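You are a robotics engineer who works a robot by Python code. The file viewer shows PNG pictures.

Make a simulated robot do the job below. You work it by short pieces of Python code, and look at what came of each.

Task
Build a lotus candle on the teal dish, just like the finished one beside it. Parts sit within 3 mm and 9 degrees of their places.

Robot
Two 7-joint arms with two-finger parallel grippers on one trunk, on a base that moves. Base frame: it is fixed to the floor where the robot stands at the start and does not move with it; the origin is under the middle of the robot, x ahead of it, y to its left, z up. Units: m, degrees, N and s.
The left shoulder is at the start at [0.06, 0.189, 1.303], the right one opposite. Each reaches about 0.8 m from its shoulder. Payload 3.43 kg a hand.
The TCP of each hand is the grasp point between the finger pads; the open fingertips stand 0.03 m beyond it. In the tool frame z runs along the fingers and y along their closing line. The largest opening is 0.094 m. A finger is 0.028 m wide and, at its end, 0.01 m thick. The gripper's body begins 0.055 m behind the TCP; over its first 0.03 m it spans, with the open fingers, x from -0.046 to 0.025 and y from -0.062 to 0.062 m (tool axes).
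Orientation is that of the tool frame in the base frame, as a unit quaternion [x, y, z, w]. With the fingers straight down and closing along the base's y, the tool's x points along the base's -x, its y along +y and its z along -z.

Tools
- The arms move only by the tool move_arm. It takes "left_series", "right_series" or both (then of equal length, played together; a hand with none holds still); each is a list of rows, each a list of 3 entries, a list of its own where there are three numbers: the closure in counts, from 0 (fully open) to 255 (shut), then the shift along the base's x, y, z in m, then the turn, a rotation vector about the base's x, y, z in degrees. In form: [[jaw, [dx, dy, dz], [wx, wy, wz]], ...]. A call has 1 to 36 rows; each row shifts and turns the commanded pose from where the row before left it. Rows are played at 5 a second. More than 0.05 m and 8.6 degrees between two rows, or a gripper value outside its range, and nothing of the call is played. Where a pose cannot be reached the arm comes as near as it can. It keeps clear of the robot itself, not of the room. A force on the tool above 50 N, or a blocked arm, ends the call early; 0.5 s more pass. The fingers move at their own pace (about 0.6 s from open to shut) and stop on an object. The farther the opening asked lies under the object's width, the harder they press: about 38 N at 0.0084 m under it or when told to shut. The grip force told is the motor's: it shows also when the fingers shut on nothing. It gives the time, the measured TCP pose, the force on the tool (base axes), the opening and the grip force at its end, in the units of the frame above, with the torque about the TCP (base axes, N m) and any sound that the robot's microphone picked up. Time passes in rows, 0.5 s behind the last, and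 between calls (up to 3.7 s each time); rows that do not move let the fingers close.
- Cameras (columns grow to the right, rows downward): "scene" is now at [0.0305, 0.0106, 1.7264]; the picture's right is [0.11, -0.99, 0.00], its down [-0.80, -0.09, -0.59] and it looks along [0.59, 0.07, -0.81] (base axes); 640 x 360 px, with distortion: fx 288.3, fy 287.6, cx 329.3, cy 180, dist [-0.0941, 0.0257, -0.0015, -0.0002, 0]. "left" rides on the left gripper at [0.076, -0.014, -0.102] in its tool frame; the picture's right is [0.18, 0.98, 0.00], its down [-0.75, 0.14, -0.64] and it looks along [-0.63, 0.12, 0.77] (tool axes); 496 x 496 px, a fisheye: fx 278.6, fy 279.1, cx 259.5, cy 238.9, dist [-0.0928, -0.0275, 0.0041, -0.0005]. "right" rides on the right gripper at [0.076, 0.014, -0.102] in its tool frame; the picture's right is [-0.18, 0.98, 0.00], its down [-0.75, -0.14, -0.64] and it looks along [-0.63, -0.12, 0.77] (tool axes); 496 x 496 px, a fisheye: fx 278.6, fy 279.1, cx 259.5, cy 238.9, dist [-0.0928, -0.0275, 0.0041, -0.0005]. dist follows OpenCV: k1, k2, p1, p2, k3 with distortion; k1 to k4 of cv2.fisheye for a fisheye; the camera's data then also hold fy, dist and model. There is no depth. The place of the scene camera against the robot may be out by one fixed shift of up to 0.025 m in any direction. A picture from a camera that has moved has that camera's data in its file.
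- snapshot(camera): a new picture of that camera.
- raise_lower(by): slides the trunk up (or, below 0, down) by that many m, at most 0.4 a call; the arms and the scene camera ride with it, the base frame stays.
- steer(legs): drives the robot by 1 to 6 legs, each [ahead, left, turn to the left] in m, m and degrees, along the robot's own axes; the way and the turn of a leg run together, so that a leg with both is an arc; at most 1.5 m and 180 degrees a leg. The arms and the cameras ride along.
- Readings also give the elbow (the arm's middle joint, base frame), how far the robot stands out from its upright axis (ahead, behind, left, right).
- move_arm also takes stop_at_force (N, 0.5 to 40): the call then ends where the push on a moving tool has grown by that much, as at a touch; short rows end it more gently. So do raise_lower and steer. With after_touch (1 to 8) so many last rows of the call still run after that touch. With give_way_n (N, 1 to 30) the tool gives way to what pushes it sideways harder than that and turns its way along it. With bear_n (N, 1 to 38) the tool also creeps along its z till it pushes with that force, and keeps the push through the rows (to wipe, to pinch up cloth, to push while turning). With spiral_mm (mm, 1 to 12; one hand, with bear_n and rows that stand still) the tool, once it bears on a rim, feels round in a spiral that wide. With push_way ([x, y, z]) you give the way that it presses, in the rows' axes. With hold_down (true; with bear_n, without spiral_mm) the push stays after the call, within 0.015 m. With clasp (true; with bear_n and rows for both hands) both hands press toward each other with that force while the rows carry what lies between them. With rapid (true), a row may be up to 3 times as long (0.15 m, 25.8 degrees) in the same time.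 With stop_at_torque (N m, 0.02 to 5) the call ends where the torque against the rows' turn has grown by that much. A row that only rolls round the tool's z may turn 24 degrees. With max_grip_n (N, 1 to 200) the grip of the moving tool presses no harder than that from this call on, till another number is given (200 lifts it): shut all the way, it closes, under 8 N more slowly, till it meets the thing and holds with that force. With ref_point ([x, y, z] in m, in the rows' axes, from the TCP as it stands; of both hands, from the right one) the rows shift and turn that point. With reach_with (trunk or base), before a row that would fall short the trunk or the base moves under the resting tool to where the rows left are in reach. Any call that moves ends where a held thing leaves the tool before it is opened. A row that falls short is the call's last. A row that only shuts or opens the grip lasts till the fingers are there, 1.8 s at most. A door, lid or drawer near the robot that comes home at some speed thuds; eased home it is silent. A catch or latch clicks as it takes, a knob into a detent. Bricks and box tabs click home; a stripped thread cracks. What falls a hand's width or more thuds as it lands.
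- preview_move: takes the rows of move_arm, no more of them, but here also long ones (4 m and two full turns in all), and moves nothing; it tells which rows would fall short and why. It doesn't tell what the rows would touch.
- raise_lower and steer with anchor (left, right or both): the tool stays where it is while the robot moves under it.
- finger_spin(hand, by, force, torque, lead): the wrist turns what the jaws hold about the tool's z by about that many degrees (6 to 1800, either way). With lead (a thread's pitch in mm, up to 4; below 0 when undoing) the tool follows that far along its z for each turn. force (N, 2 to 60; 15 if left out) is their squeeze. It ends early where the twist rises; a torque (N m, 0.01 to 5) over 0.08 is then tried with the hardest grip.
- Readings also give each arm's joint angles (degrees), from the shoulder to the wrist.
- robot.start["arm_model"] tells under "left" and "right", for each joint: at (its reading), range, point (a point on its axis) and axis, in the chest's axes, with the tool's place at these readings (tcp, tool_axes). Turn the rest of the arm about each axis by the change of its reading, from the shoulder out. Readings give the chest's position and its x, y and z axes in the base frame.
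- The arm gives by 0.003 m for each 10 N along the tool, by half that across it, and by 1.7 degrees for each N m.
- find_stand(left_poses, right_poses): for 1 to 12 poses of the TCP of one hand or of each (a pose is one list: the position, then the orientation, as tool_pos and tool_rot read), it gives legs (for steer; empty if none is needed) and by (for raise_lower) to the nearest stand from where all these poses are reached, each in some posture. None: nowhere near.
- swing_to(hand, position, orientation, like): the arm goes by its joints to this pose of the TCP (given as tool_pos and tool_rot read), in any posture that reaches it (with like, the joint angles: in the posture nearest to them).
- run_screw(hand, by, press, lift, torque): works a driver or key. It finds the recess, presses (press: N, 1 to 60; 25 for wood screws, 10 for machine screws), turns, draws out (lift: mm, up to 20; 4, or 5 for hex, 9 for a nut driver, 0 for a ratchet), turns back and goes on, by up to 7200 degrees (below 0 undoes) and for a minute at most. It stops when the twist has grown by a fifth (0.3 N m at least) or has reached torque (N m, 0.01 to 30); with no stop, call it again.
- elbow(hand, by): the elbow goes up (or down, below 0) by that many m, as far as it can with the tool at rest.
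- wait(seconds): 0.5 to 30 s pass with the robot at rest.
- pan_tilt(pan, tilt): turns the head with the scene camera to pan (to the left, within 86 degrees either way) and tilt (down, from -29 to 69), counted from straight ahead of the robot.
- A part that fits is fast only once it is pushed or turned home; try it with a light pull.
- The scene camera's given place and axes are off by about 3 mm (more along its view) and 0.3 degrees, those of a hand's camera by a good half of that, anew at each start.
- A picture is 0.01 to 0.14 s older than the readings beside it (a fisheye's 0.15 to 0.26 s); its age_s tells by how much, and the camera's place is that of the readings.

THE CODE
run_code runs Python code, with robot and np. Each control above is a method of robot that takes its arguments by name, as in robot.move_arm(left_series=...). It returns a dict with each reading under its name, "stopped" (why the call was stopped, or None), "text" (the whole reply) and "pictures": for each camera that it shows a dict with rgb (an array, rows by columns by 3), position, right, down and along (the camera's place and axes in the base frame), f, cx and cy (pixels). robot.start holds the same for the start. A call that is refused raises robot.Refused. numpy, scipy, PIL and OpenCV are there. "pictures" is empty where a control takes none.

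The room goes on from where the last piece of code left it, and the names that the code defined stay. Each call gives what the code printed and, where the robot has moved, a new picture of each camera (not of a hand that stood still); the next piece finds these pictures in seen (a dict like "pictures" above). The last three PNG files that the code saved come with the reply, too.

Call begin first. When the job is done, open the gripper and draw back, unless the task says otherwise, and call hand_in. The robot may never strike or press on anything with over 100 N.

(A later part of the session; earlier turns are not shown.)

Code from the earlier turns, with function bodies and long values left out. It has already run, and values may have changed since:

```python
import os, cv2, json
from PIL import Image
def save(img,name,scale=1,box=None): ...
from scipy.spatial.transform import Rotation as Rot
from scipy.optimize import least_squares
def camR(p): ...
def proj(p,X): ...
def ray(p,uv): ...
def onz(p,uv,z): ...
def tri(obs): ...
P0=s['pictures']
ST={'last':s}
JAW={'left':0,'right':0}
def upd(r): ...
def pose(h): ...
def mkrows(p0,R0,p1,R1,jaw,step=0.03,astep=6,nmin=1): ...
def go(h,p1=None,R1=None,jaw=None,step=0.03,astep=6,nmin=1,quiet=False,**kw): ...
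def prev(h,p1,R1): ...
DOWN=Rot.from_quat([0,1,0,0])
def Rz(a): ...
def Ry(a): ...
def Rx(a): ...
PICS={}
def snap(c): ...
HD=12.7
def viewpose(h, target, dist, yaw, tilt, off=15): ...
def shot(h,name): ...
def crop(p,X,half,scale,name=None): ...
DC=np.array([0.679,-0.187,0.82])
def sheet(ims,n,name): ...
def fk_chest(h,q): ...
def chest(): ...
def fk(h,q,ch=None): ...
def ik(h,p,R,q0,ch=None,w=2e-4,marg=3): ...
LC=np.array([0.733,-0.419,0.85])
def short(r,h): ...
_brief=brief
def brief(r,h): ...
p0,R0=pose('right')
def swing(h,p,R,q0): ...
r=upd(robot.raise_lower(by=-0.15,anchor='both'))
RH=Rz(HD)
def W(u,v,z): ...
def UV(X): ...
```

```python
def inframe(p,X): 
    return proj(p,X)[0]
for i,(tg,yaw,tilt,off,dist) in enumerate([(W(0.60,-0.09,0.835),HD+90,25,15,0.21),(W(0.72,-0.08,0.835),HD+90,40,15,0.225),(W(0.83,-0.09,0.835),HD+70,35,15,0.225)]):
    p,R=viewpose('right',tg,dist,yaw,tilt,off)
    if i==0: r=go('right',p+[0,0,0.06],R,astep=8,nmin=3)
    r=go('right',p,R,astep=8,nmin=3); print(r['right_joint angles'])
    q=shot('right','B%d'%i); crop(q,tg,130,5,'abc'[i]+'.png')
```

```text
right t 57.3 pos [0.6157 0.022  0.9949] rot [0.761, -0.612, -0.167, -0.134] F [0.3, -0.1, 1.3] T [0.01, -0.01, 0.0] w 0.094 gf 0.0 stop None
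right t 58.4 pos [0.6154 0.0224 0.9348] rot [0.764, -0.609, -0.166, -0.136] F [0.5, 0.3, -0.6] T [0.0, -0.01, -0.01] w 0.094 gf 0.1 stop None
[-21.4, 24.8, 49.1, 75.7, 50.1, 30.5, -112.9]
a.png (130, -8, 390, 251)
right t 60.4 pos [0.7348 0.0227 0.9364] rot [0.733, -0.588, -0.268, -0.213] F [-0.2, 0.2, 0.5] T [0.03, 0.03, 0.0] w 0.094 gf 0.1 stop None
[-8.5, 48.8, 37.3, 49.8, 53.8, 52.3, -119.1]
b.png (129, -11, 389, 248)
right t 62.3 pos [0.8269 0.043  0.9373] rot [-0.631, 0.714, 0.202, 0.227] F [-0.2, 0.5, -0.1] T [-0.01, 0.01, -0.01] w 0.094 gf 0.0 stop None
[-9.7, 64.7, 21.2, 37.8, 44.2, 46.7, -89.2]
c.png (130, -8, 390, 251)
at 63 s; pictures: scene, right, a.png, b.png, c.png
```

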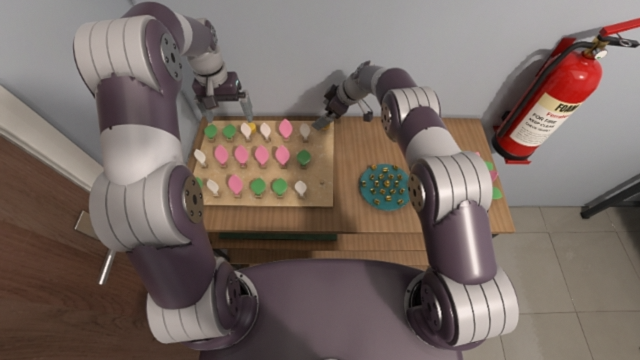

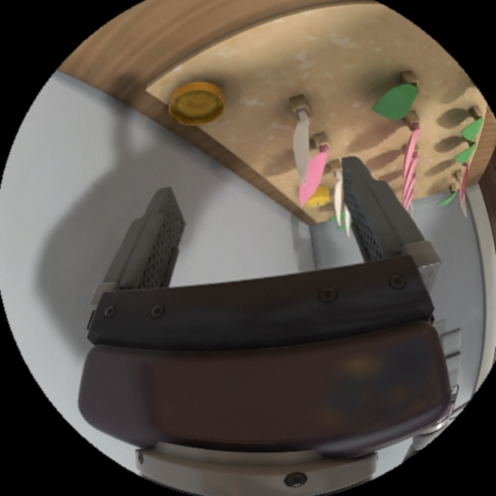

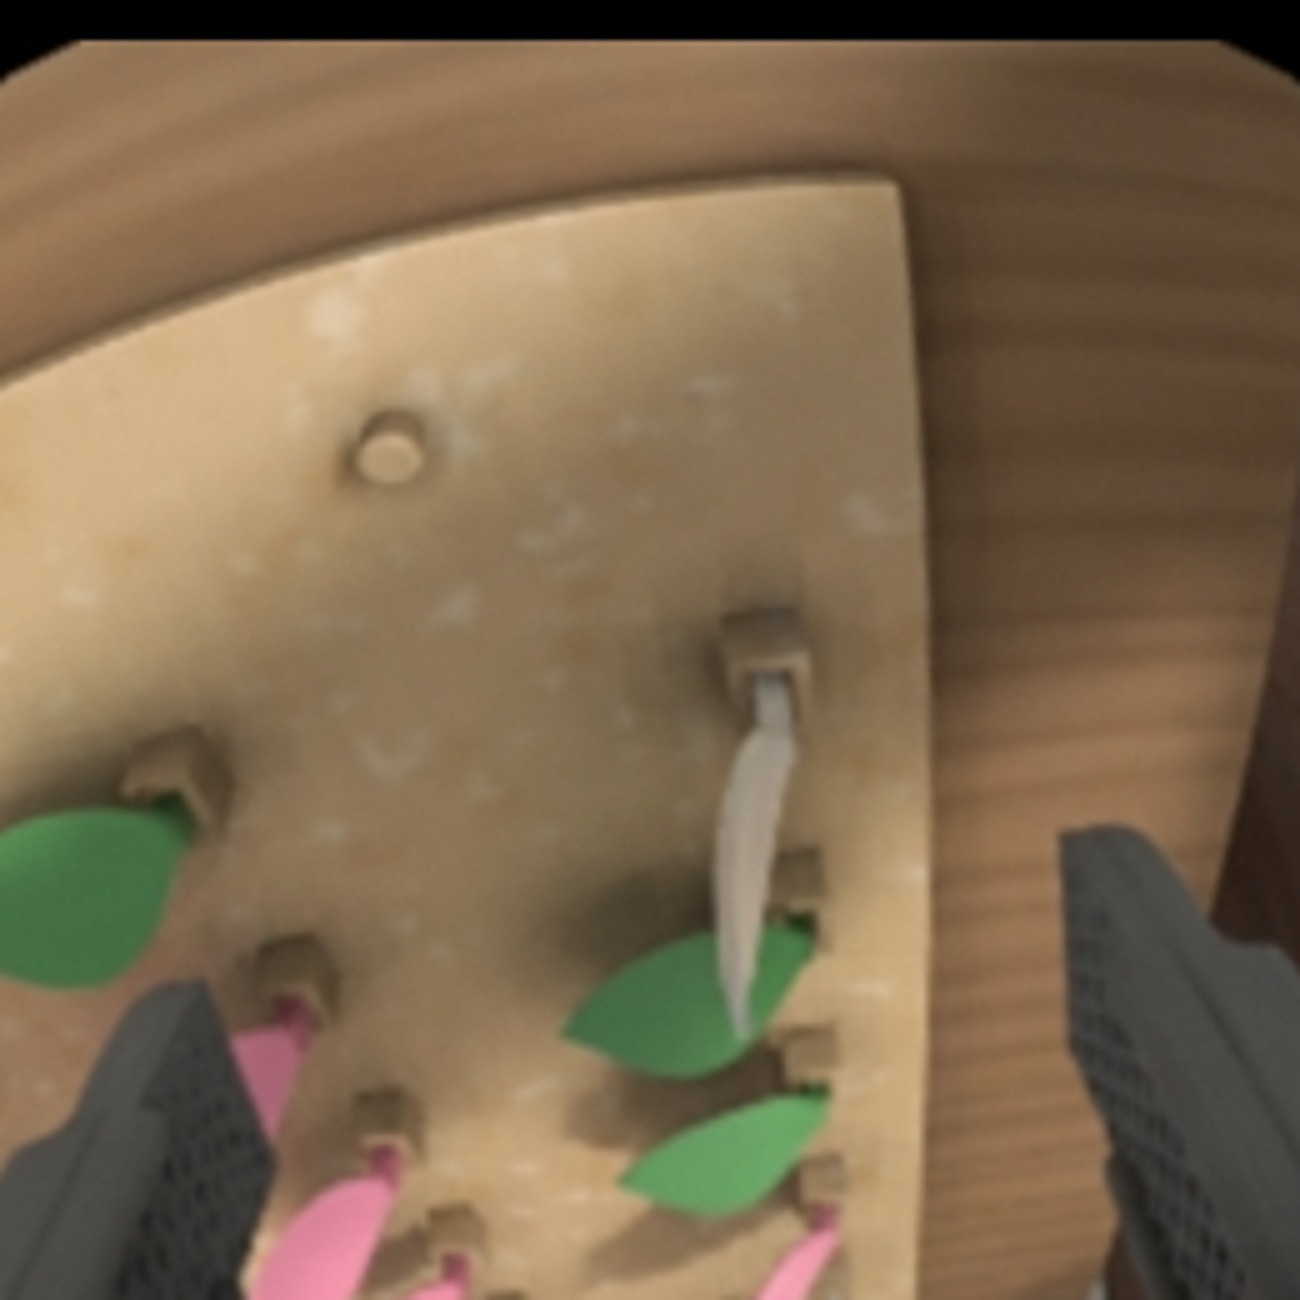

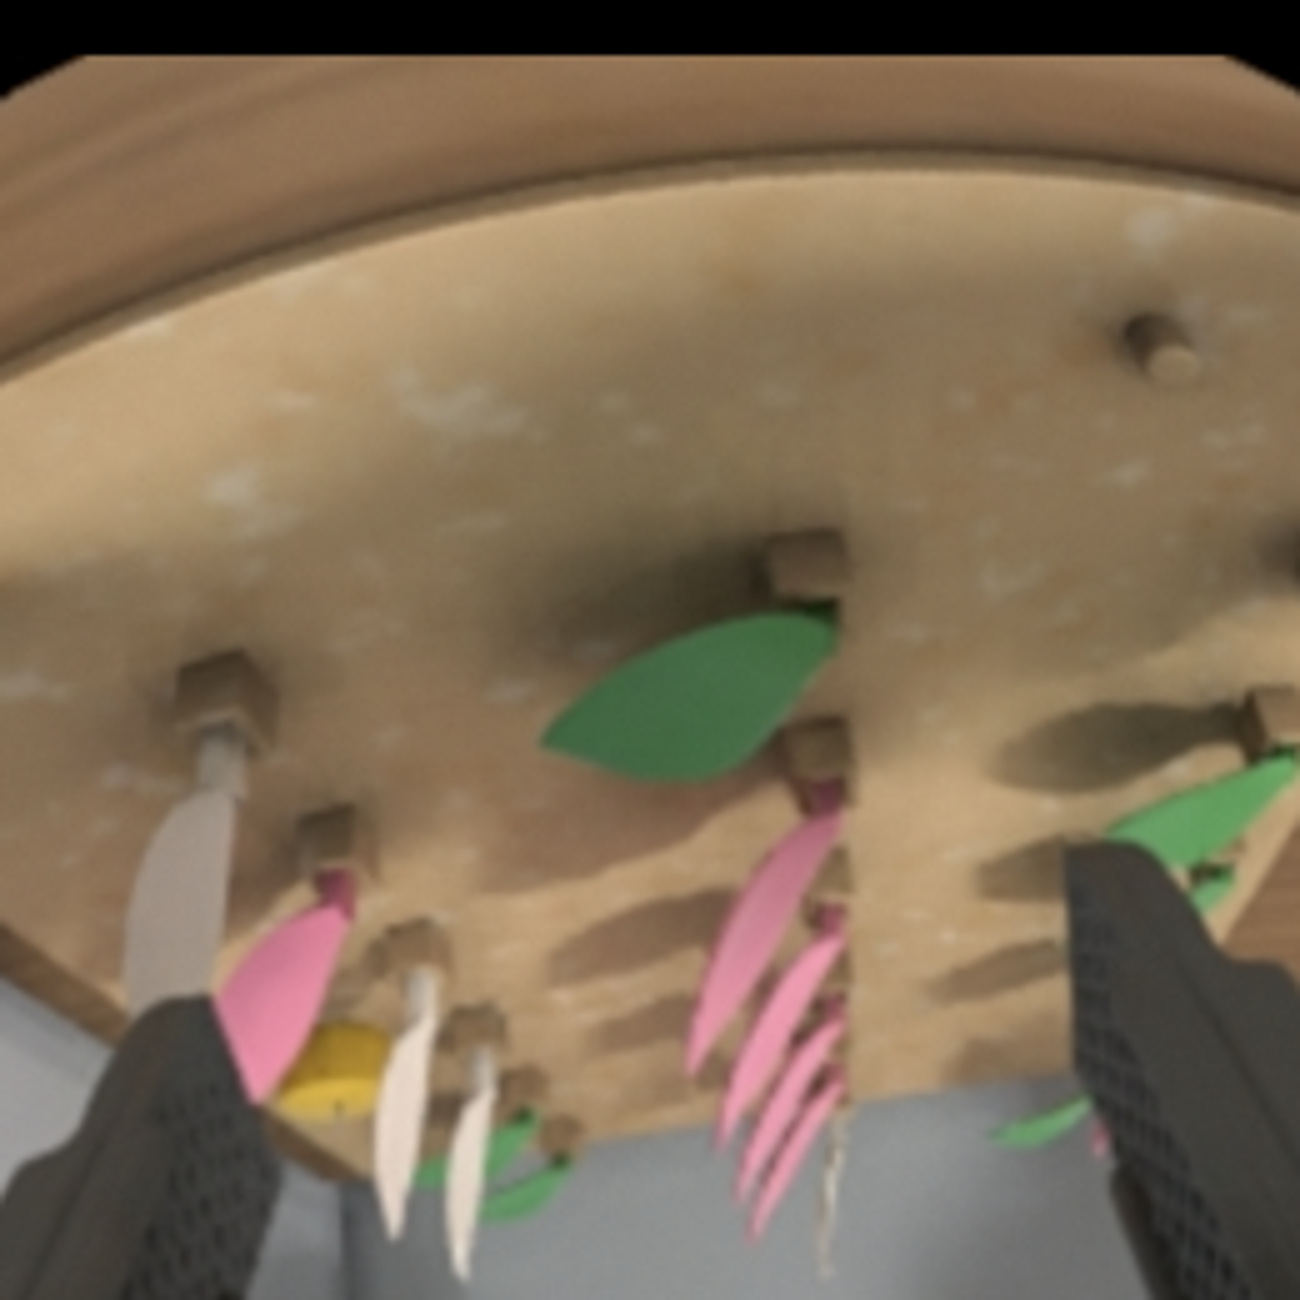

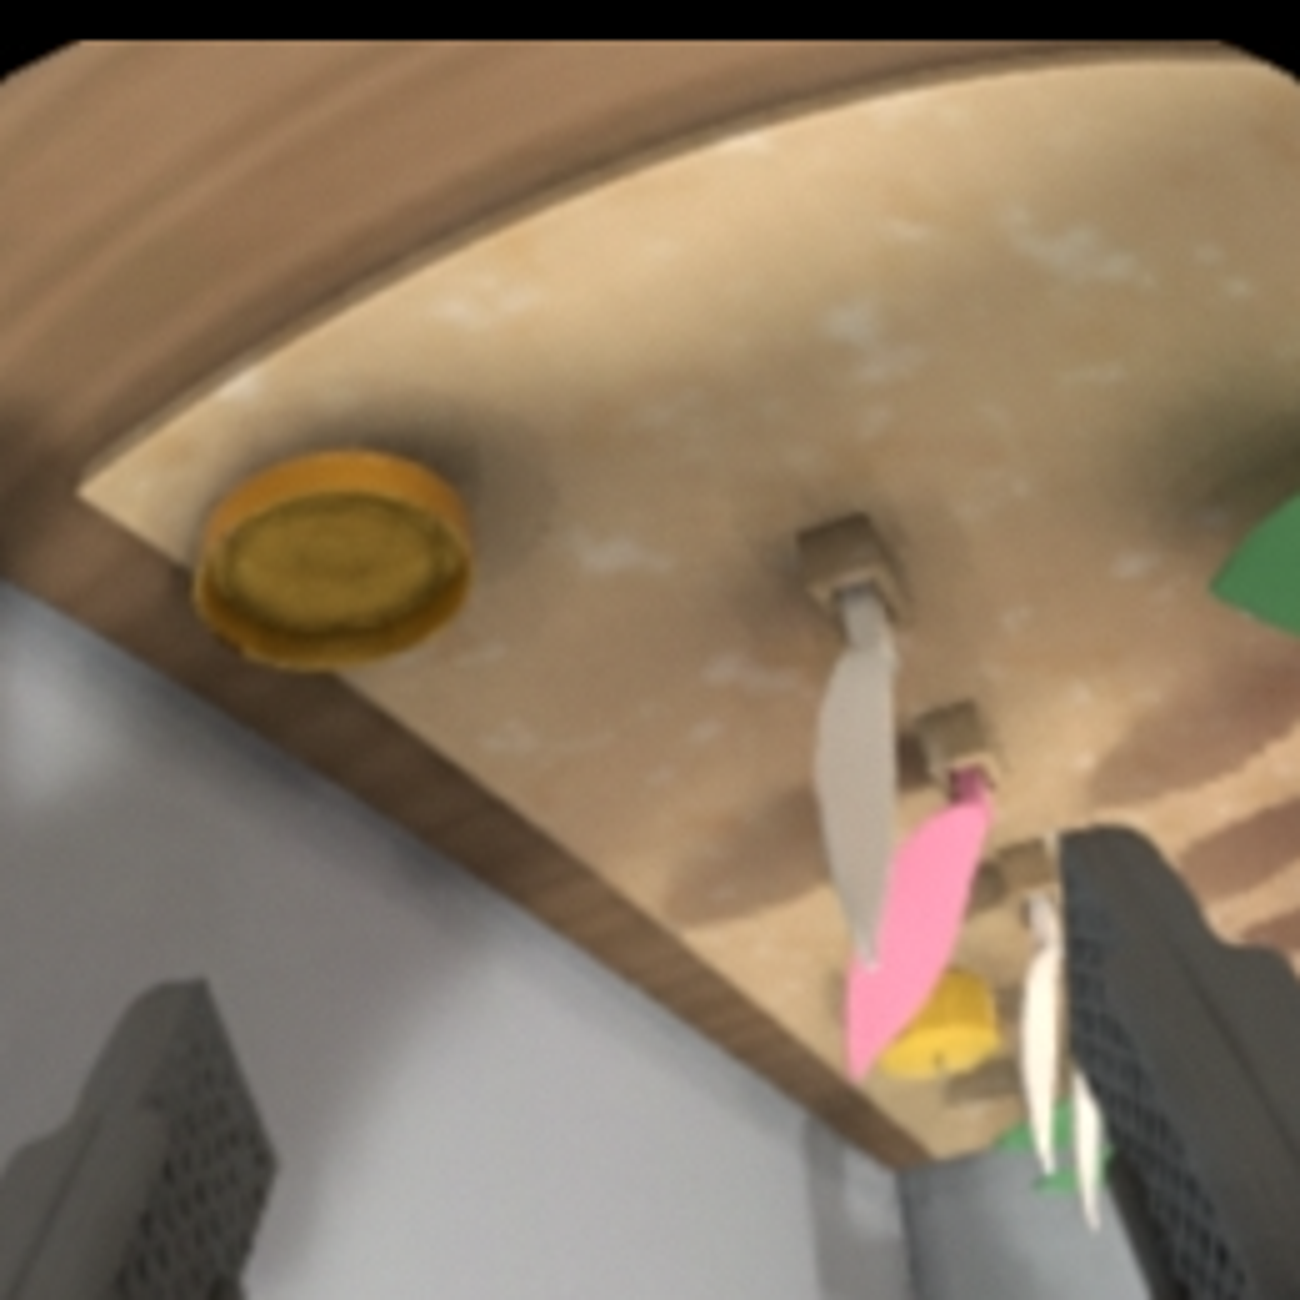

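```python
from scipy.ndimage import map_coordinates, gaussian_filter
def c2p(pts,box,sc): return (np.array(pts,float)+0.5)/sc-0.5+np.array(box[:2])
inner=[(697,422),(848,585),(765,778),(543,822),(388,667),(459,465)]
mid=[(543,293),(915,410),(968,745),(685,955),(345,853),(257,533)]
outer=[(800,202),(1133,570),(932,977),(463,1058),(128,743),(265,302)]
for z in [0.815,0.82,0.825]:
  for ring in (inner,mid,outer):
    X=onz(PICS['d0'],c2p(ring,(130,-22),5),z); c=X.mean(0); d=X-c
    print(z,c,np.hypot(d[:,0],d[:,1]).mean(),np.round(np.degrees(np.arctan2(d[:,1],d[:,0])),1))
# height from two views
print(tri([(PICS['d0'],c2p([outer[1]],(130,-22),5)[0]),(PICS['d4'],None or (0,0))]) if False else '')
b4=crop(PICS['d4'],DC,120,2)[1]; b2=crop(PICS['d2'],DC,120,2)[1]; b5=crop(PICS['d5'],DC,120,2)[1]
print(tri([(PICS['d0'],c2p([(608,636)],(130,-22),5)[0]),(PICS['d4'],c2p([(248,757-480)],b4,2)[0]),(PICS['d2'],c2p([(721-480,254)],b2,2)[0]),(PICS['d5'],c2p([(728-480,757-480)],b5,2)[0])]))
print(tri([(PICS['d0'],c2p([outer[0]],(130,-22),5)[0]),(PICS['d5'],c2p([(836-480,599-480)],b5,2)[0]),(PICS['d4'],c2p([(410,648-480)],b4,2)[0])]))
import multiprocessing; print(multiprocessing.cpu_count())
import time
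```

```text
0.815 [ 0.6811 -0.1859  0.815 ] 0.03332914871340338 [ 162.6  103.2   42.9  -16.7  -77.4 -137.7]
0.815 [ 0.6813 -0.1857  0.815 ] 0.05469553994061549 [-167.5  133.2   73.2   12.6  -47.1 -107.3]
0.815 [ 0.6812 -0.1858  0.815 ] 0.07612816737675653 [ 162.7  103.    42.7  -17.1  -77.5 -137.5]
0.82 [ 0.6801 -0.1858  0.82  ] 0.03247279854091099 [ 162.6  103.2   42.9  -16.7  -77.4 -137.7]
0.82 [ 0.6803 -0.1856  0.82  ] 0.05329020746526567 [-167.5  133.2   73.2   12.6  -47.1 -107.3]
0.82 [ 0.6802 -0.1857  0.82  ] 0.07417215074323245 [ 162.7  103.    42.7  -17.1  -77.5 -137.5]
0.825 [ 0.6792 -0.1857  0.825 ] 0.03161644836841863 [ 162.6  103.2   42.9  -16.7  -77.4 -137.7]
0.825 [ 0.6793 -0.1856  0.825 ] 0.05188487498991584 [-167.5  133.2   73.2   12.6  -47.1 -107.3]
0.825 [ 0.6793 -0.1856  0.825 ] 0.07221613410970838 [ 162.7  103.    42.7  -17.1  -77.5 -137.5]

(array([ 0.6791, -0.1869,  0.8396]), [array([-1. ,  0.5]), array([-0.8, -0.4]), array([0.2, 2.9]), array([-1. , -0.8])])
(array([ 0.6115, -0.1649,  0.8273]), [array([-0.6,  0.4]), array([ 0. , -0.4]), array([0.6, 0.3])])
2
at 63 s; pictures: none, as the robot has not moved
```

```python
from scipy.spatial import ConvexHull
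def withpose(p,d):
    q=dict(p); R=Rot.from_rotvec(d[3:6]).as_matrix()@camR(p)
    q['position']=p['position']+d[:3]; q['right'],q['down'],q['along']=R.T; return q
# dish params: cx,cy,phi(deg),r1,r2,r3,a,b,ztop,zbot
DP=np.array([0.679,-0.1857,42.8,0.0313,0.0514,0.0715,0.0075,0.0042,0.8265,0.8125])
def slot(DP,ring,k):
    ang=DP[2]+60*k+(30 if ring==1 else 0); r=DP[3+ring]
    er=np.array([np.cos(np.radians(ang)),np.sin(np.radians(ang)),0]); et=np.array([-er[1],er[0],0])
    return np.array([DP[0],DP[1],DP[8]])+r*er,er,et,ang
BOXS=np.array([[i,j,k] for k in (0,1) for i,j in ((-1,-1),(1,-1),(1,1),(-1,1))],float)
def boxpts(DP,ring,k):
    c,er,et,_=slot(DP,ring,k)
    return c+np.outer(BOXS[:,0],et)*DP[6]+np.outer(BOXS[:,1],er)*DP[7]+np.outer(BOXS[:,2],[0,0,1])*(DP[9]-DP[8])
def allbox(DP): return np.array([boxpts(DP,r,k) for r in range(3) for k in range(6)])
def samp(img,uv): return map_coordinates(img,[uv[...,1],uv[...,0]],order=1,mode='nearest')
def dish_meas(p,DP,rng=3.0,skip=(),occ=None):
    rgb=p['rgb'].astype(float); F=gaussian_filter(rgb[...,1]-rgb[...,2],0.5); Y=rgb
    B=allbox(DP); out=[]
    ts=np.arange(-rng-1,rng+1.01,0.25)
    for i in range(18):
        if i in skip: continue
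        uv=proj(p,B[i]); 
        if uv.min()<5 or uv.max()>490: continue
        hv=ConvexHull(uv).vertices
        for a,b in zip(hv,np.roll(hv,-1)):
            e=uv[b]-uv[a]; Ln=np.linalg.norm(e)
            if Ln<5: continue
            n=np.array([e[1],-e[0]])/Ln
            for f in np.linspace(2/Ln,1-2/Ln,max(1,int(Ln/4))):
                m=uv[a]+f*e
                if occ is not None and occ[int(round(m[1])),int(round(m[0]))]: continue
                pr=samp(F,m+np.outer(ts,n)); g=-(pr[4:]-pr[:-4]); tt=ts[2:-2]
                j=np.argmax(g)
                if j==0 or j==len(g)-1 or g[j]<6: continue
                o=m+n*(tt[j]+2.5); co=np.array([samp(Y[...,c],o[None])[0] for c in range(3)])
                if co[0]>co[1]+3 or co[1]-co[2]>14: continue
                ci=samp(F,(m+n*(tt[j]-1.2))[None])[0]
                if ci<18: continue
                lo=max(0,j-5);hi=min(len(g),j+6); w=np.maximum(g[lo:hi]-0.6*g[j],0)
                t=(w*tt[lo:hi]).sum()/w.sum()
                out.append((i,a,b,f,*(m+n*t),*n))
    return np.array(out)
def dish_res(p,DP,M,B=None,bias=0):
    if B is None: B=allbox(DP)
    i=M[:,0].astype(int);a=M[:,1].astype(int);b=M[:,2].astype(int);f=M[:,3:4]
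    X=B[i,a]*(1-f)+B[i,b]*f
    return ((proj(p,X)-M[:,4:6])*M[:,6:8]).sum(1)+bias
names=['d%d'%i for i in range(9)]
D6={n:np.zeros(6) for n in names}
for it,rng in enumerate([4,3,2,2]):
    MS={n:dish_meas(withpose(PICS[n],D6[n]),DP,rng) for n in names}
    def f(x):
        dp=x[:10]; B=allbox(dp); rs=[]
        for j,n in enumerate(names):
            d=x[10+6*j:16+6*j]
            rs.append(dish_res(withpose(PICS[n],d),dp,MS[n],B)/0.4); rs.append(d/np.array([.0015]*3+[.004]*3))
        return np.concatenate(rs)
    x0=np.r_[DP,np.concatenate([D6[n] for n in names])]
    o=least_squares(f,x0,loss='soft_l1',x_scale=np.r_[[.001,.001,1]+[.001]*7,np.tile([.001]*3+[.004]*3,9)])
    DP=o.x[:10]
    for j,n in enumerate(names): D6[n]=o.x[10+6*j:16+6*j]
    print(DP*[1000,1000,1,1000,1000,1000,1000,1000,1000,1000],np.median(np.abs(o.fun))*0.4,[len(MS[n]) for n in names])
for n in names:
    q=PICS[n]; print(n,'dpos mm',D6[n][:3]*1000,'rot',np.degrees(D6[n][3:]),'in tool',q['tR'].inv().apply(D6[n][:3])*1000,q['tR'].inv().apply(np.degrees(D6[n][3:])))
def overlay(p,X,half,sc,lines=(),pts=(),name=None,col=(255,0,0)):
    im,box=crop(p,X,half,sc); a=np.array(im)
    for Ls in lines:
        uv=(proj(p,Ls)-box[:2]+0.5)*sc-0.5
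        cv2.polylines(a,[np.round(uv*16).astype(np.int32)],False,col,1,cv2.LINE_AA,4)
    for P in pts:
        uv=(proj(p,P)[0]-box[:2]+0.5)*sc-0.5
        cv2.circle(a,(int(round(uv[0])),int(round(uv[1]))),3,(0,0,255),1,cv2.LINE_AA)
    im=Image.fromarray(a)
    if name: im.save(name)
    return im
def dishlines(DP):
    Ls=[]
    for B in allbox(DP): Ls+= [B[[0,1,2,3,0]]]+[B[[i,i+4]] for i in range(4)]
    return Ls
overlay(withpose(PICS['d1'],D6['d1']),DC,115,6,dishlines(DP),name='a.png')
overlay(withpose(PICS['d5'],D6['d5']),DC,115,6,dishlines(DP),name='b.png')
```

```text
[ 680.6168 -184.5368   42.6547   31.2352   51.3454   71.5119    7.1079    4.5216  828.2429  814.273 ] 0.22027434623961462 [225, 228, 228, 233, 240, 244, 237, 236, 226]
[ 680.7658 -184.4119   42.6655   31.2817   51.4374   71.6209    7.1277    4.5489  827.965   814.0481] 0.20894047207257338 [235, 241, 238, 230, 244, 253, 244, 239, 235]
[ 680.6689 -184.4887   42.6656   31.256    51.4024   71.5712    7.1265    4.5529  828.0332  814.125 ] 0.20543444440203246 [239, 242, 237, 230, 242, 250, 246, 238, 234]
[ 680.6455 -184.5063   42.6659   31.2501   51.3945   71.5613    7.1254    4.5522  828.0479  814.1385] 0.2051286972660268 [239, 242, 236, 230, 242, 251, 246, 239, 235]
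d0 dpos mm [-2.862  -0.0379 -2.6452] rot [ 0.3728 -1.587  -0.0015] in tool [2.7993 0.5996 2.6446] [-0.0136 -1.6301  0.0047]
d1 dpos mm [-1.5523 -2.4371 -0.9174] rot [ 0.7698 -0.5446  0.1383] in tool [ 2.8896 -0.005   0.9169] [ 0.0454 -0.9412 -0.1425]
d2 dpos mm [-0.3533 -1.3504 -0.7377] rot [ 1.0294 -0.5122 -0.0657] in tool [1.2392 0.6396 0.7402] [ 0.7254 -0.8922  0.0652]
d3 dpos mm [ 1.8584 -1.0949  1.3241] rot [ 0.328  -0.0639  0.0079] in tool [ 0.9292 -1.5704 -1.754 ] [ 0.1229 -0.306  -0.0542]
d4 dpos mm [0.4579 0.3095 0.5149] rot [ 0.146  -0.1126 -0.0196] in tool [-0.7299 -0.0861 -0.1744] [-0.0162 -0.1819  0.0321]
d5 dpos mm [ 0.6365  0.9793 -0.2789] rot [ 0.222  -0.1154 -0.0502] in tool [-0.6724  0.6964  0.7106] [-0.1229 -0.1855  0.125 ]
d6 dpos mm [0.3163 0.3753 0.7751] rot [ 0.2118 -0.3057 -0.0176] in tool [-0.6615  0.3677 -0.5185] [-0.1424 -0.3388  0.0597]
d7 dpos mm [0.8917 1.2458 0.4231] rot [ 0.2343 -0.1338  0.0375] in tool [-1.0013  1.2298  0.105 ] [-0.2288 -0.1424  0.0394]
d8 dpos mm [-0.5495  0.878   0.4696] rot [ 0.0624 -0.2934  0.0792] in tool [ 0.3785  0.9248 -0.5429] [-0.1027 -0.2811 -0.0814]
at 63 s; pictures: a.png, b.png
```

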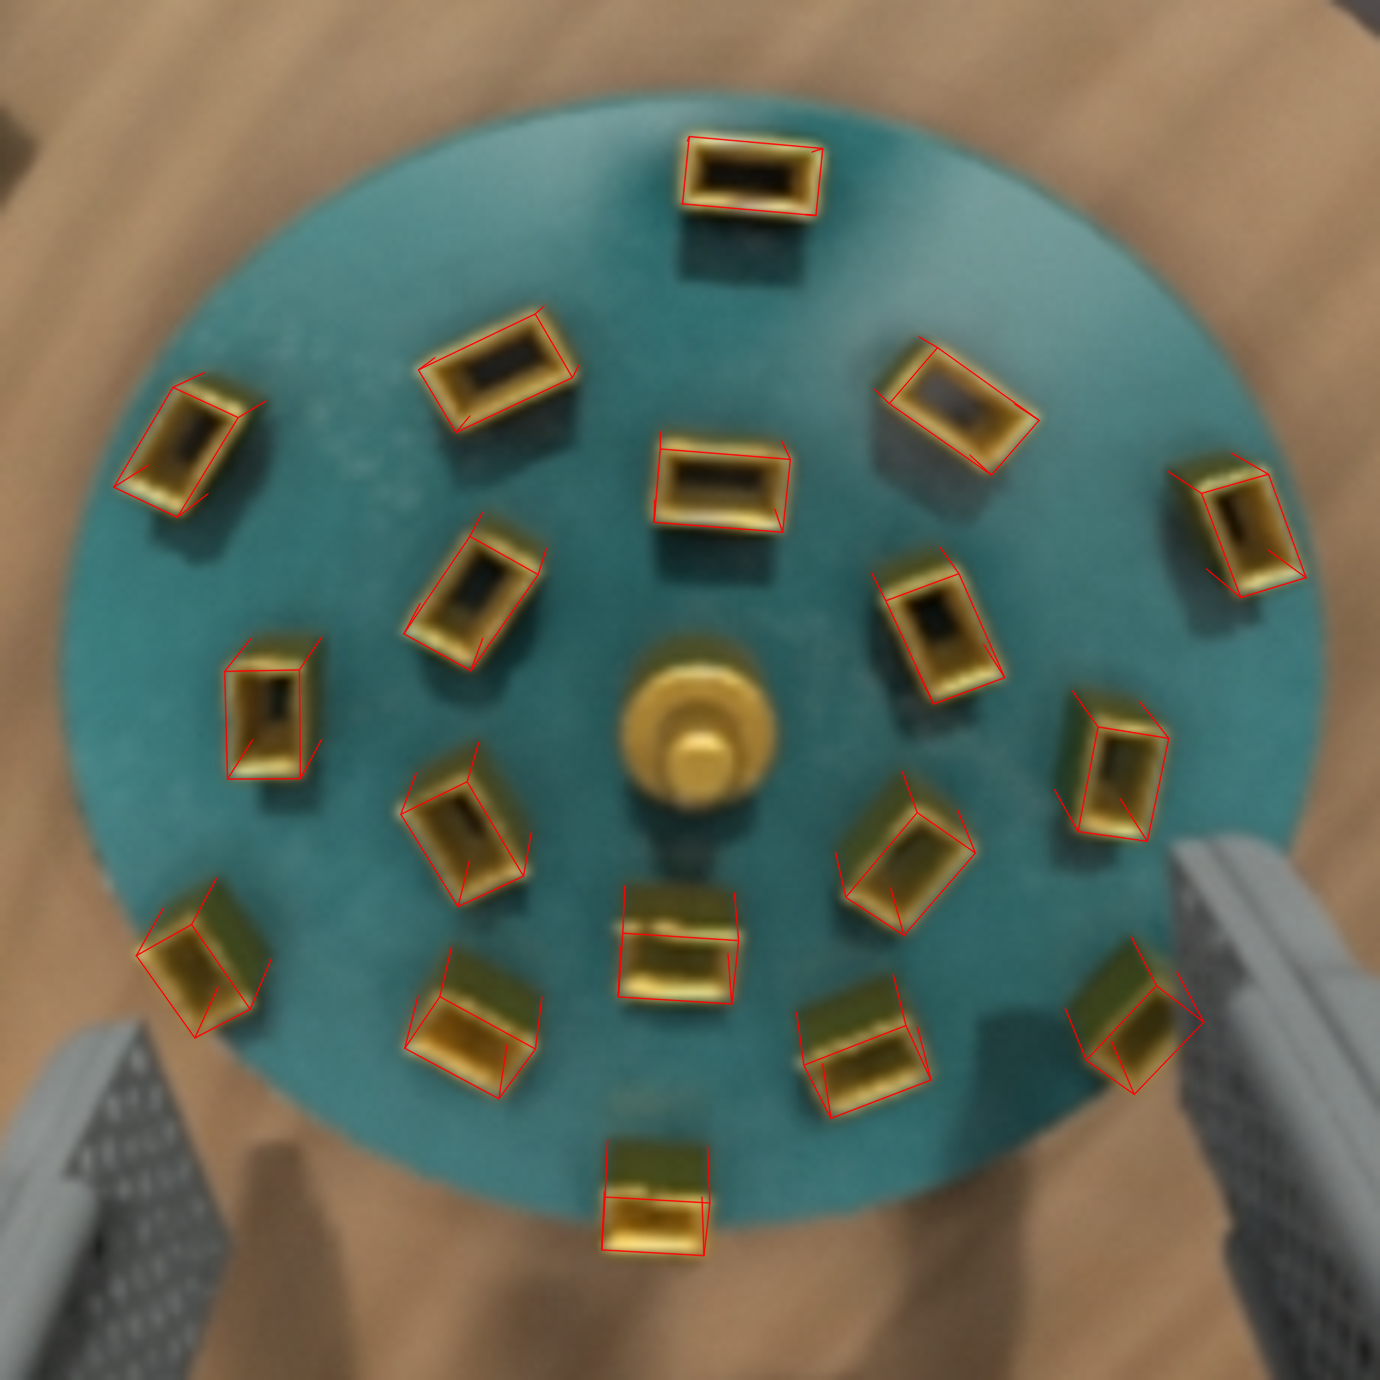

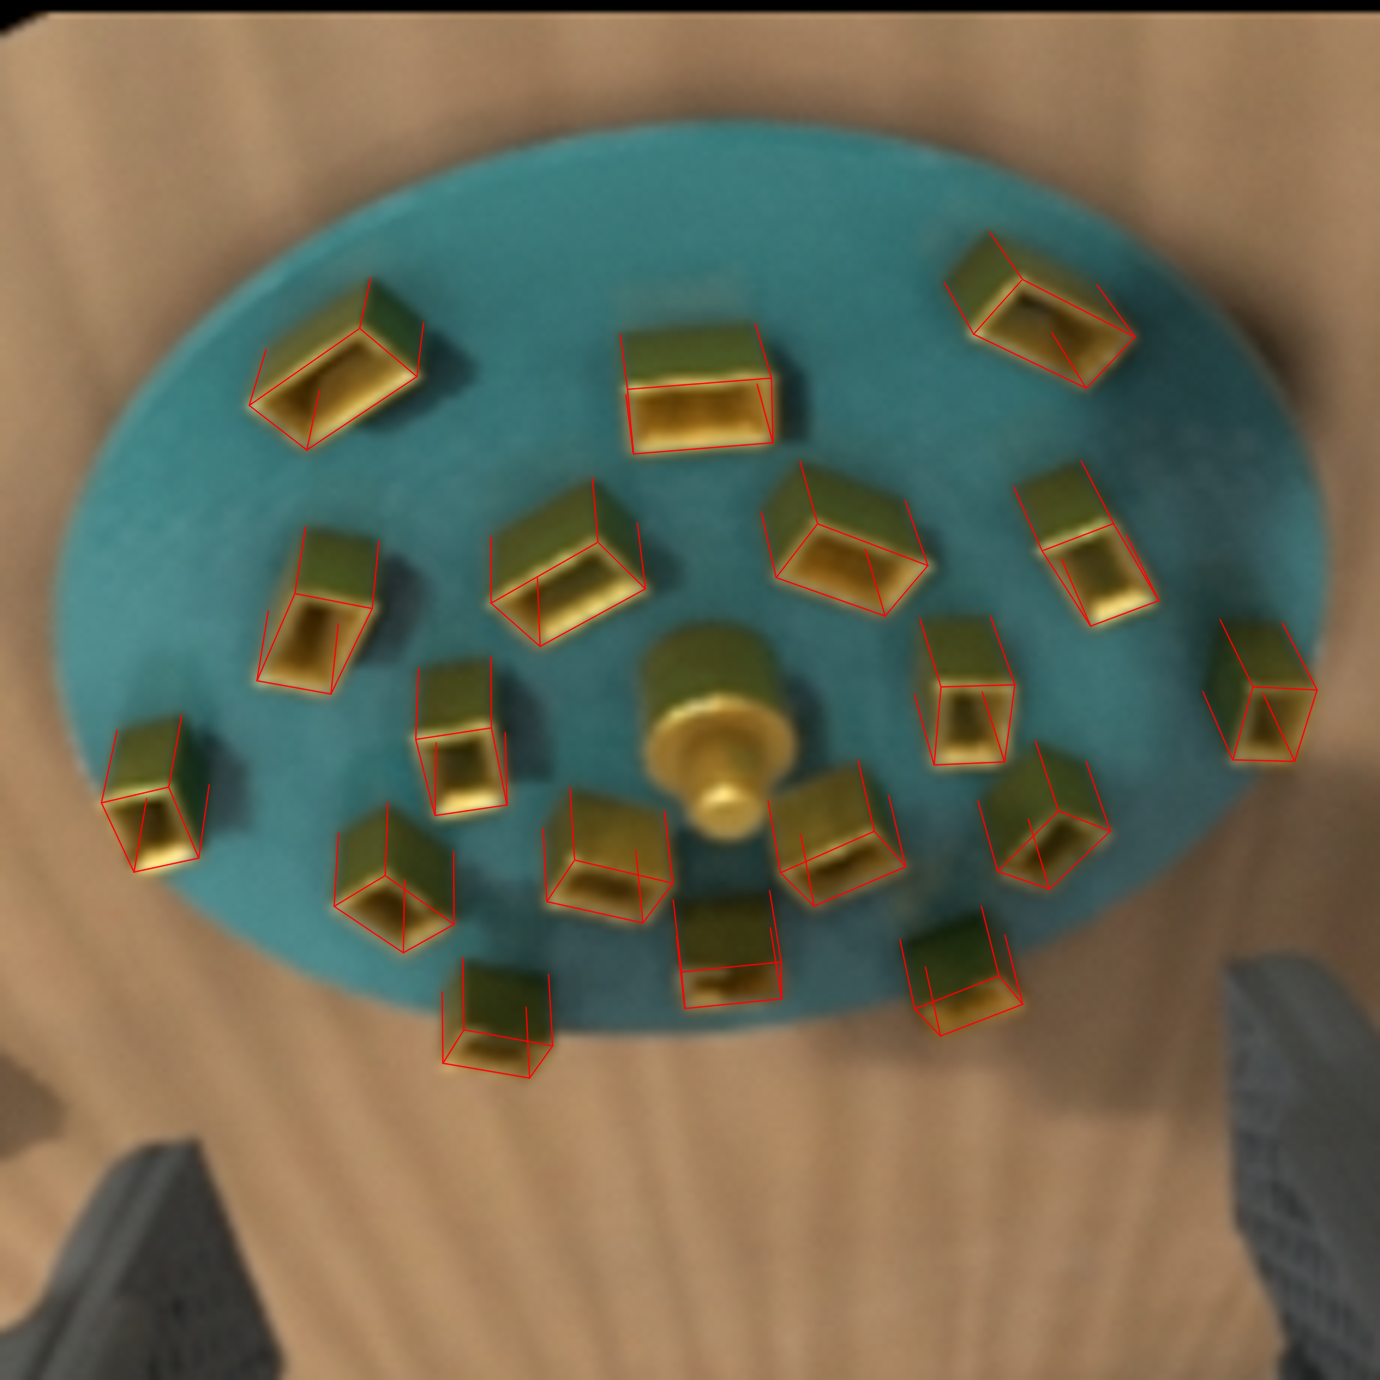

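```python
S0=P0['scene'];R0_=P0['right']
for nm,a,b in [('foot R',(890,657),(157,265)),('foot L',(213,727),(742,66)),('shelf2 R',(945,592),(112,340)),('top L',(72,520),(1075,222))]:
    X,e=tri([(S0,(215+a[0]/4,110+a[1]/4)),(R0_,(130+b[0]/3,60+b[1]/3))]); print(nm,UV(X),e)
print(UV(onz(PICS['s3'],[(513,233),(330,233),(482,117),(330,117),(200,119),(334,206),(335,120)],0.805)))
r=go('right',W(0.6,-0.33,1.02),Rz(HD)*DOWN,astep=8)
p,R=viewpose('left',W(0.78,0.2,0.83),0.3,HD,20,10); print(UV(p))
r=go('left',W(0.66,0.15,1.02),Rz(HD)*Ry(-15)*DOWN)
q=shot('left','Bl0'); save(q['rgb'],'a.png',3,(30,0,496,330))
```

```text
foot R [ 0.4965 -0.7003  0.0098] [array([-1.2,  0.6]), array([-1.2,  1.1])]
foot L [0.4953 0.2988 0.0589] [array([0.1, 0.4]), array([0.3, 0.4])]
shelf2 R [ 0.5255 -0.7366  0.1963] [array([-0.1,  0.3]), array([-0.1,  0.5])]
top L [0.4496 0.275  0.8559] [array([-0.1,  1.3]), array([0.5, 1.9])]
[[ 0.4685 -0.7018  0.805 ]
 [ 0.476  -0.1569  0.805 ]
 [ 0.9252 -0.7298  0.805 ]
 [ 0.9187 -0.1582  0.805 ]
 [ 0.9147  0.3238  0.805 ]
 [ 0.5617 -0.1692  0.805 ]
 [ 0.9042 -0.1763  0.805 ]]
right t 65.2 pos [ 0.6579 -0.1899  1.02  ] rot [-0.109, 0.994, -0.002, -0.002] F [-0.3, 0.7, -0.1] T [0.04, 0.01, 0.0] w 0.094 gf 0.1 stop None
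[0.7364 0.2046 1.0198]
left t 66.8 pos [0.611  0.2922 1.0205] rot [-0.108, 0.986, 0.016, 0.129] F [0.0, 0.8, 0.2] T [0.03, 0.03, 0.0] w 0.0937 gf 0.1 stop None
at 67 s; pictures: scene, right, left, a.png
```

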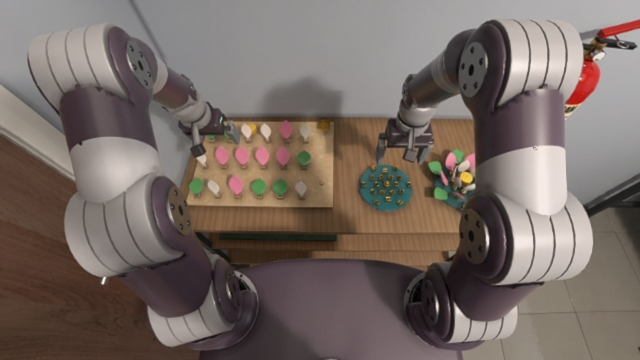

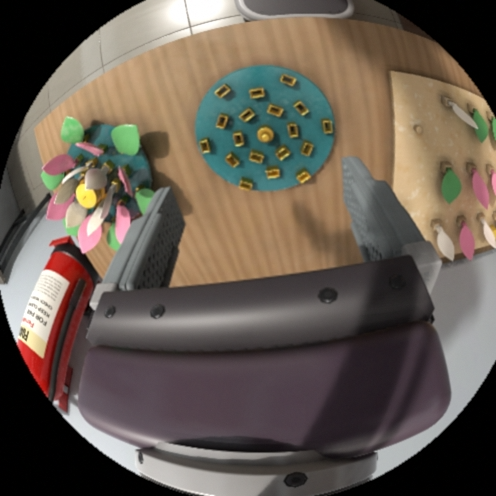

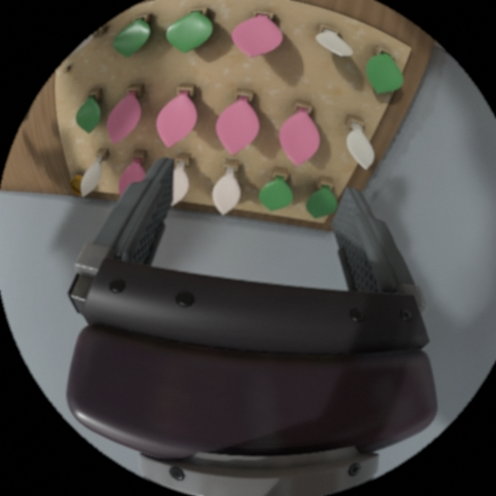

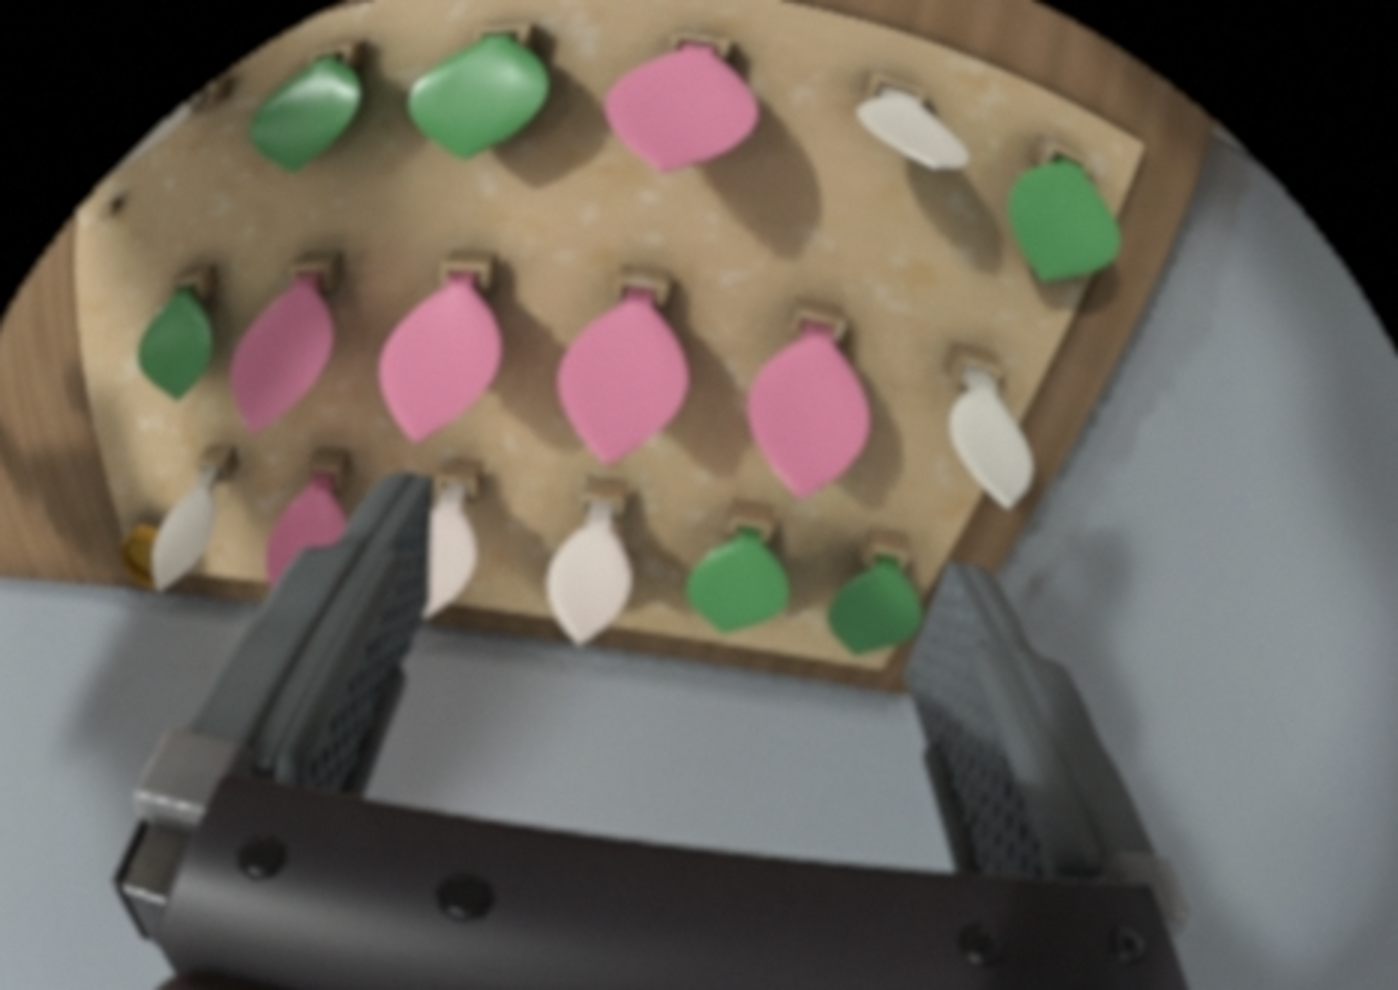

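```python
r=upd(robot.steer(legs=[[0.0,-0.075,0],[0.02,0,0]])); print(r['robot x, y, heading'],UV([*r['robot x, y, heading'][:2],0]),r['stopped'],r['stands out'])
CMD={}
def sync(h): CMD[h]=pose(h)
sync('left');sync('right')
def go(h,p1=None,R1=None,jaw=None,step=0.03,astep=7,nmin=1,quiet=False,tail=0,**kw):
    p0,R0=CMD[h]
    if p1 is None: p1=p0
    if R1 is None: R1=R0
    p1=np.array(p1,float)
    if jaw is not None: JAW[h]=jaw
    rows=mkrows(p0,R0,p1,R1,JAW[h],step,astep,nmin)+[[int(JAW[h]),[0,0,0],[0,0,0]]]*tail
    ok=True
    while rows:
        r=upd(robot.move_arm(**{h+'_series':rows[:36]},**kw)); rows=rows[36:]
        if r['stopped'] or short(r,h): ok=False; break
    if ok: CMD[h]=(p1,R1)
    else: sync(h)
    r['ok']=ok
    if not quiet or not ok: rep(r,h)
    return r
def rep(r,h):
    p,R=pose(h); c,Rc=CMD[h]
    print(h,'t',r.get('clock'),'uvz',UV(p),'err mm',np.round(UV(p-c)*1000,1),'deg',np.round((R*Rc.inv()).as_rotvec(degrees=True),1),'F',r[h+'_contact_force'],'w',r[h+'_grip_width'],'gf',r[h+'_grip_force'],'q',np.round(r[h+'_joint angles']).astype(int),('STOP '+str(r['stopped'])) if r['stopped'] else '',short(r,h) or '', [ (k,r[k]) for k in r if 'sound' in k or 'heard' in k or 'microph' in k] or '')
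def swing(h,p,R,q0):
    qq,e1,e2=ik(h,np.array(p,float),R,q0)
    r=upd(robot.swing_to(hand=h,position=[float(x) for x in p],orientation=[float(x) for x in R.as_quat()],like=[float(x) for x in qq])); CMD[h]=(np.array(p,float),R); rep(r,h); return r
def shot(h,name,wait=0.5):
    if wait: r=upd(robot.wait(seconds=wait))
    p=dict(snap(h)); p['tp'],p['tR']=pose(h); p['hand']=h; p['cp'],p['cR']=CMD[h]; p['q']=list(ST['last'][h+'_joint angles']); p['ch']=chest(); p['w']=ST['last'][h+'_grip_width']; PICS[name]=p; return p
DC=np.array([0.6806,-0.1845,0.822])
go('left',W(0.6,0.05,1.05),Rz(HD)*DOWN)
views=[(0,0,16,0.19),(60,0,16,0.19),(120,0,16,0.19),(150,0,22,0.24),(90,0,8,0.23),(30,15,20,0.2),(-20,20,15,0.2),(-60,0,16,0.19),(-120,0,16,0.19),(-150,0,22,0.24),(-70,0,10,0.26)]
for i,(yaw,tilt,off,dist) in enumerate(views):
    p,R=viewpose('right',DC,dist,HD+yaw,tilt,off)
    r=go('right',p,R,nmin=3)
    if not r['ok']: break
    shot('right','e%d'%i)
go('right',W(0.6,-0.35,1.02),Rz(HD)*DOWN)
go('right',W(0.5,-0.62,1.05),Rz(HD)*DOWN)
```

```text
[0.2401, -0.1822, 12.5] [ 0.1942 -0.2305  0.    ] None [0.516, 0.256, 0.368, 0.265]
left t 70.4 uvz [0.6002 0.0516 1.0507] err mm [0.2 1.6 0.7] deg [ 0.1 -0.1  0. ] F [-0.5, 0.3, 0.5] w 0.0937 gf 0.1 q [ 15  12  25 103   0  40 -15]   
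right t 71.8 uvz [ 0.6467 -0.3339  0.9025] err mm [-0.4  0.3  0.1] deg [-0.2  0.1 -0.2] F [-0.1, -0.1, 0.2] w 0.094 gf 0.0 q [-12  33  35  85   0  27  12]   
right t 74.4 uvz [ 0.639  -0.3106  0.9035] err mm [-0.2  0.8  1.1] deg [-0.1  0.1  0.1] F [0.2, -0.2, 0.7] w 0.094 gf 0.1 q [-16  33  35  86   0  27 -45]   
right t 77.1 uvz [ 0.6154 -0.3077  0.9031] err mm [-0.1 -0.9  0.7] deg [0.  0.1 0.1] F [0.1, 0.0, 0.7] w 0.094 gf 0.1 q [ -17   29   37   90    0   24 -103]   
right t 79.1 uvz [ 0.6335 -0.339   0.9429] err mm [-0.7 -0.6  0.9] deg [-0.1  0.4  0.3] F [0.3, -0.6, 0.0] w 0.094 gf 0.0 q [ -12   26   34   90    0   30 -139]   
right t 81.8 uvz [ 0.6302 -0.2855  0.9479] err mm [-1.4  0.1  0.2] deg [-0.1  0.4 -0.2] F [0.4, -0.8, 0.2] w 0.094 gf 0.0 q [-20  27  32  88   0  32 -70]   
right t 84.6 uvz [ 0.6087 -0.3386  0.9074] err mm [-2.8 -0.2  0.7] deg [ 0.4  0.2 -0.2] F [-0.5, 0.3, -0.1] w 0.094 gf 0.1 q [-10  11  60  89  45   8 -64]   
right t 87.0 uvz [ 0.6112 -0.329   0.9164] err mm [-2.8  2.2  0.6] deg [ 0.1  0.  -0. ] F [0.1, -0.1, 0.0] w 0.094 gf 0.0 q [-21  24  37 107  77 -13 -38]   
right t 89.2 uvz [ 0.6253 -0.3482  0.9052] err mm [0. 0. 0.] deg [0. 0. 0.] F [-0.5, 0.7, 0.2] w 0.094 gf 0.0 q [-13  53 -10 121 163 -13 -99]  right hand out of reach, approached as far as the arm can: row 6 (row 6: joint 5 at its end (1 is at the shoulder); short by 0.002 m and 3.0 degrees) 
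right t 89.9 uvz [ 0.6239 -0.3479  0.9095] err mm [0. 0. 0.] deg [0. 0. 0.] F [-0.1, -0.4, -0.2] w 0.094 gf 0.1 q [ -13   52  -10  122  164  -13 -102]  right hand out of reach, approached as far as the arm can: row 1 (row 1: joint 5 at its end (1 is at the shoulder); short by 0.01 m and 4.0 degrees) 
right t 90.7 uvz [ 0.6141 -0.37    0.9189] err mm [0. 0. 0.] deg [0. 0. 0.] F [-0.5, -0.1, -0.3] w 0.094 gf 0.1 q [  -9   49   -9  126  164  -11 -109]  right hand out of reach, approached as far as the arm can: row 2 (row 2: joint 5 at its end (1 is at the shoulder); short by 0.027 m and 4.0 degrees)
at 91 s; pictures: scene, right, left
```

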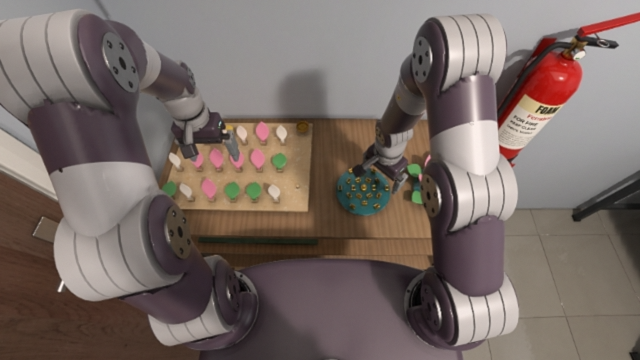

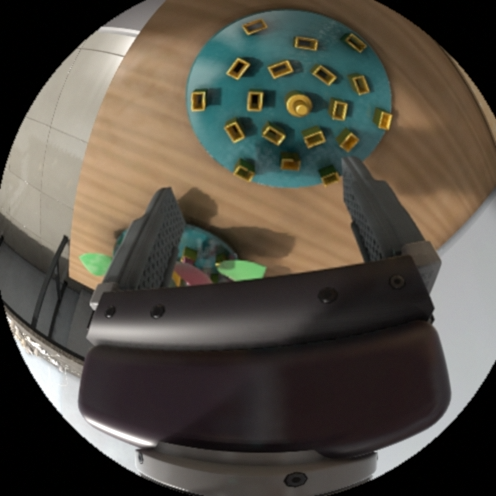

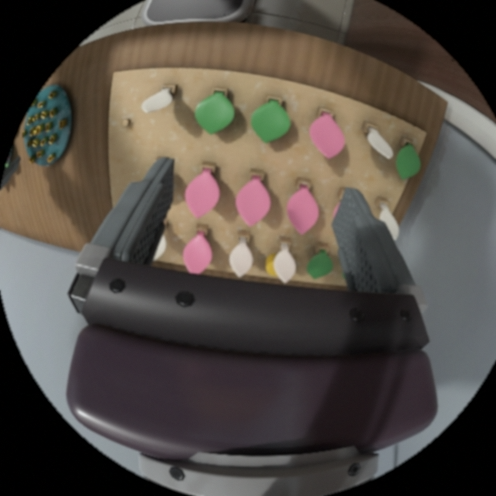

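```python
class Halt(Exception): pass
_go=go
def go(h,*a,allow=False,**kw):
    r=_go(h,*a,**kw)
    if not r['ok'] and not allow: raise Halt('move not completed')
    return r
r=upd(robot.raise_lower(by=0.13)); sync('left'); sync('right'); print(r['chest position'])
swing('right',W(0.62,-0.36,1.05),Rz(HD)*DOWN,[0,20,30,100,0,30,0])
r=upd(robot.raise_lower(by=-0.10)); sync('left'); sync('right'); print(r['chest position'],UV(pose('left')[0]),UV(pose('right')[0]))
go('left',W(0.62,0.02,1.03),Rz(HD)*DOWN); go('right',W(0.64,-0.36,1.03),Rz(HD)*DOWN)
r=upd(robot.raise_lower(by=-0.09,anchor='both')); print(r['chest position']); rep(r,'left'); rep(r,'right')
```

```text
[0.2411, -0.1809, 1.3028]
right t 96.4 uvz [ 0.6206 -0.3602  1.0513] err mm [ 0.6 -0.2  1.3] deg [0.1 0.  0.2] F [1.5, -0.9, 0.7] w 0.094 gf 0.1 q [ -9  32  23 102   0  22   8]   
[0.2399, -0.18, 1.1955] [0.5998 0.0522 1.081 ] [ 0.6198 -0.3599  0.9517]
left t 99.1 uvz [0.6211 0.0191 1.0297] err mm [ 1.1 -0.9 -0.3] deg [ 0.   0.  -0.1] F [0.6, 0.4, 0.8] w 0.0937 gf 0.0 q [  9  21  20 104   0  34  -9]   
right t 100.6 uvz [ 0.6408 -0.3602  1.0273] err mm [ 0.8 -0.2 -2.7] deg [-0.3  0.2 -0.3] F [-0.3, 0.4, -0.2] w 0.094 gf 0.2 q [ -9  26  17 101   0  36   9]   
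[0.2407, -0.1803, 1.1078]
left t 102.6 uvz [0.6206 0.0193 1.0297] err mm [ 0.6 -0.7 -0.3] deg [ 0.  -0.1  0. ] F [0.4, 0.1, 0.1] w 0.0937 gf 0.0 q [  9  13  15 102   0  49  -9]   
right t 102.6 uvz [ 0.6408 -0.3602  1.0273] err mm [ 0.8 -0.2 -2.7] deg [-0.3  0.2 -0.3] F [0.0, -0.1, 0.0] w 0.094 gf 0.1 q [-9 18 13 98  0 51  9]
at 103 s; pictures: scene, right, left
```

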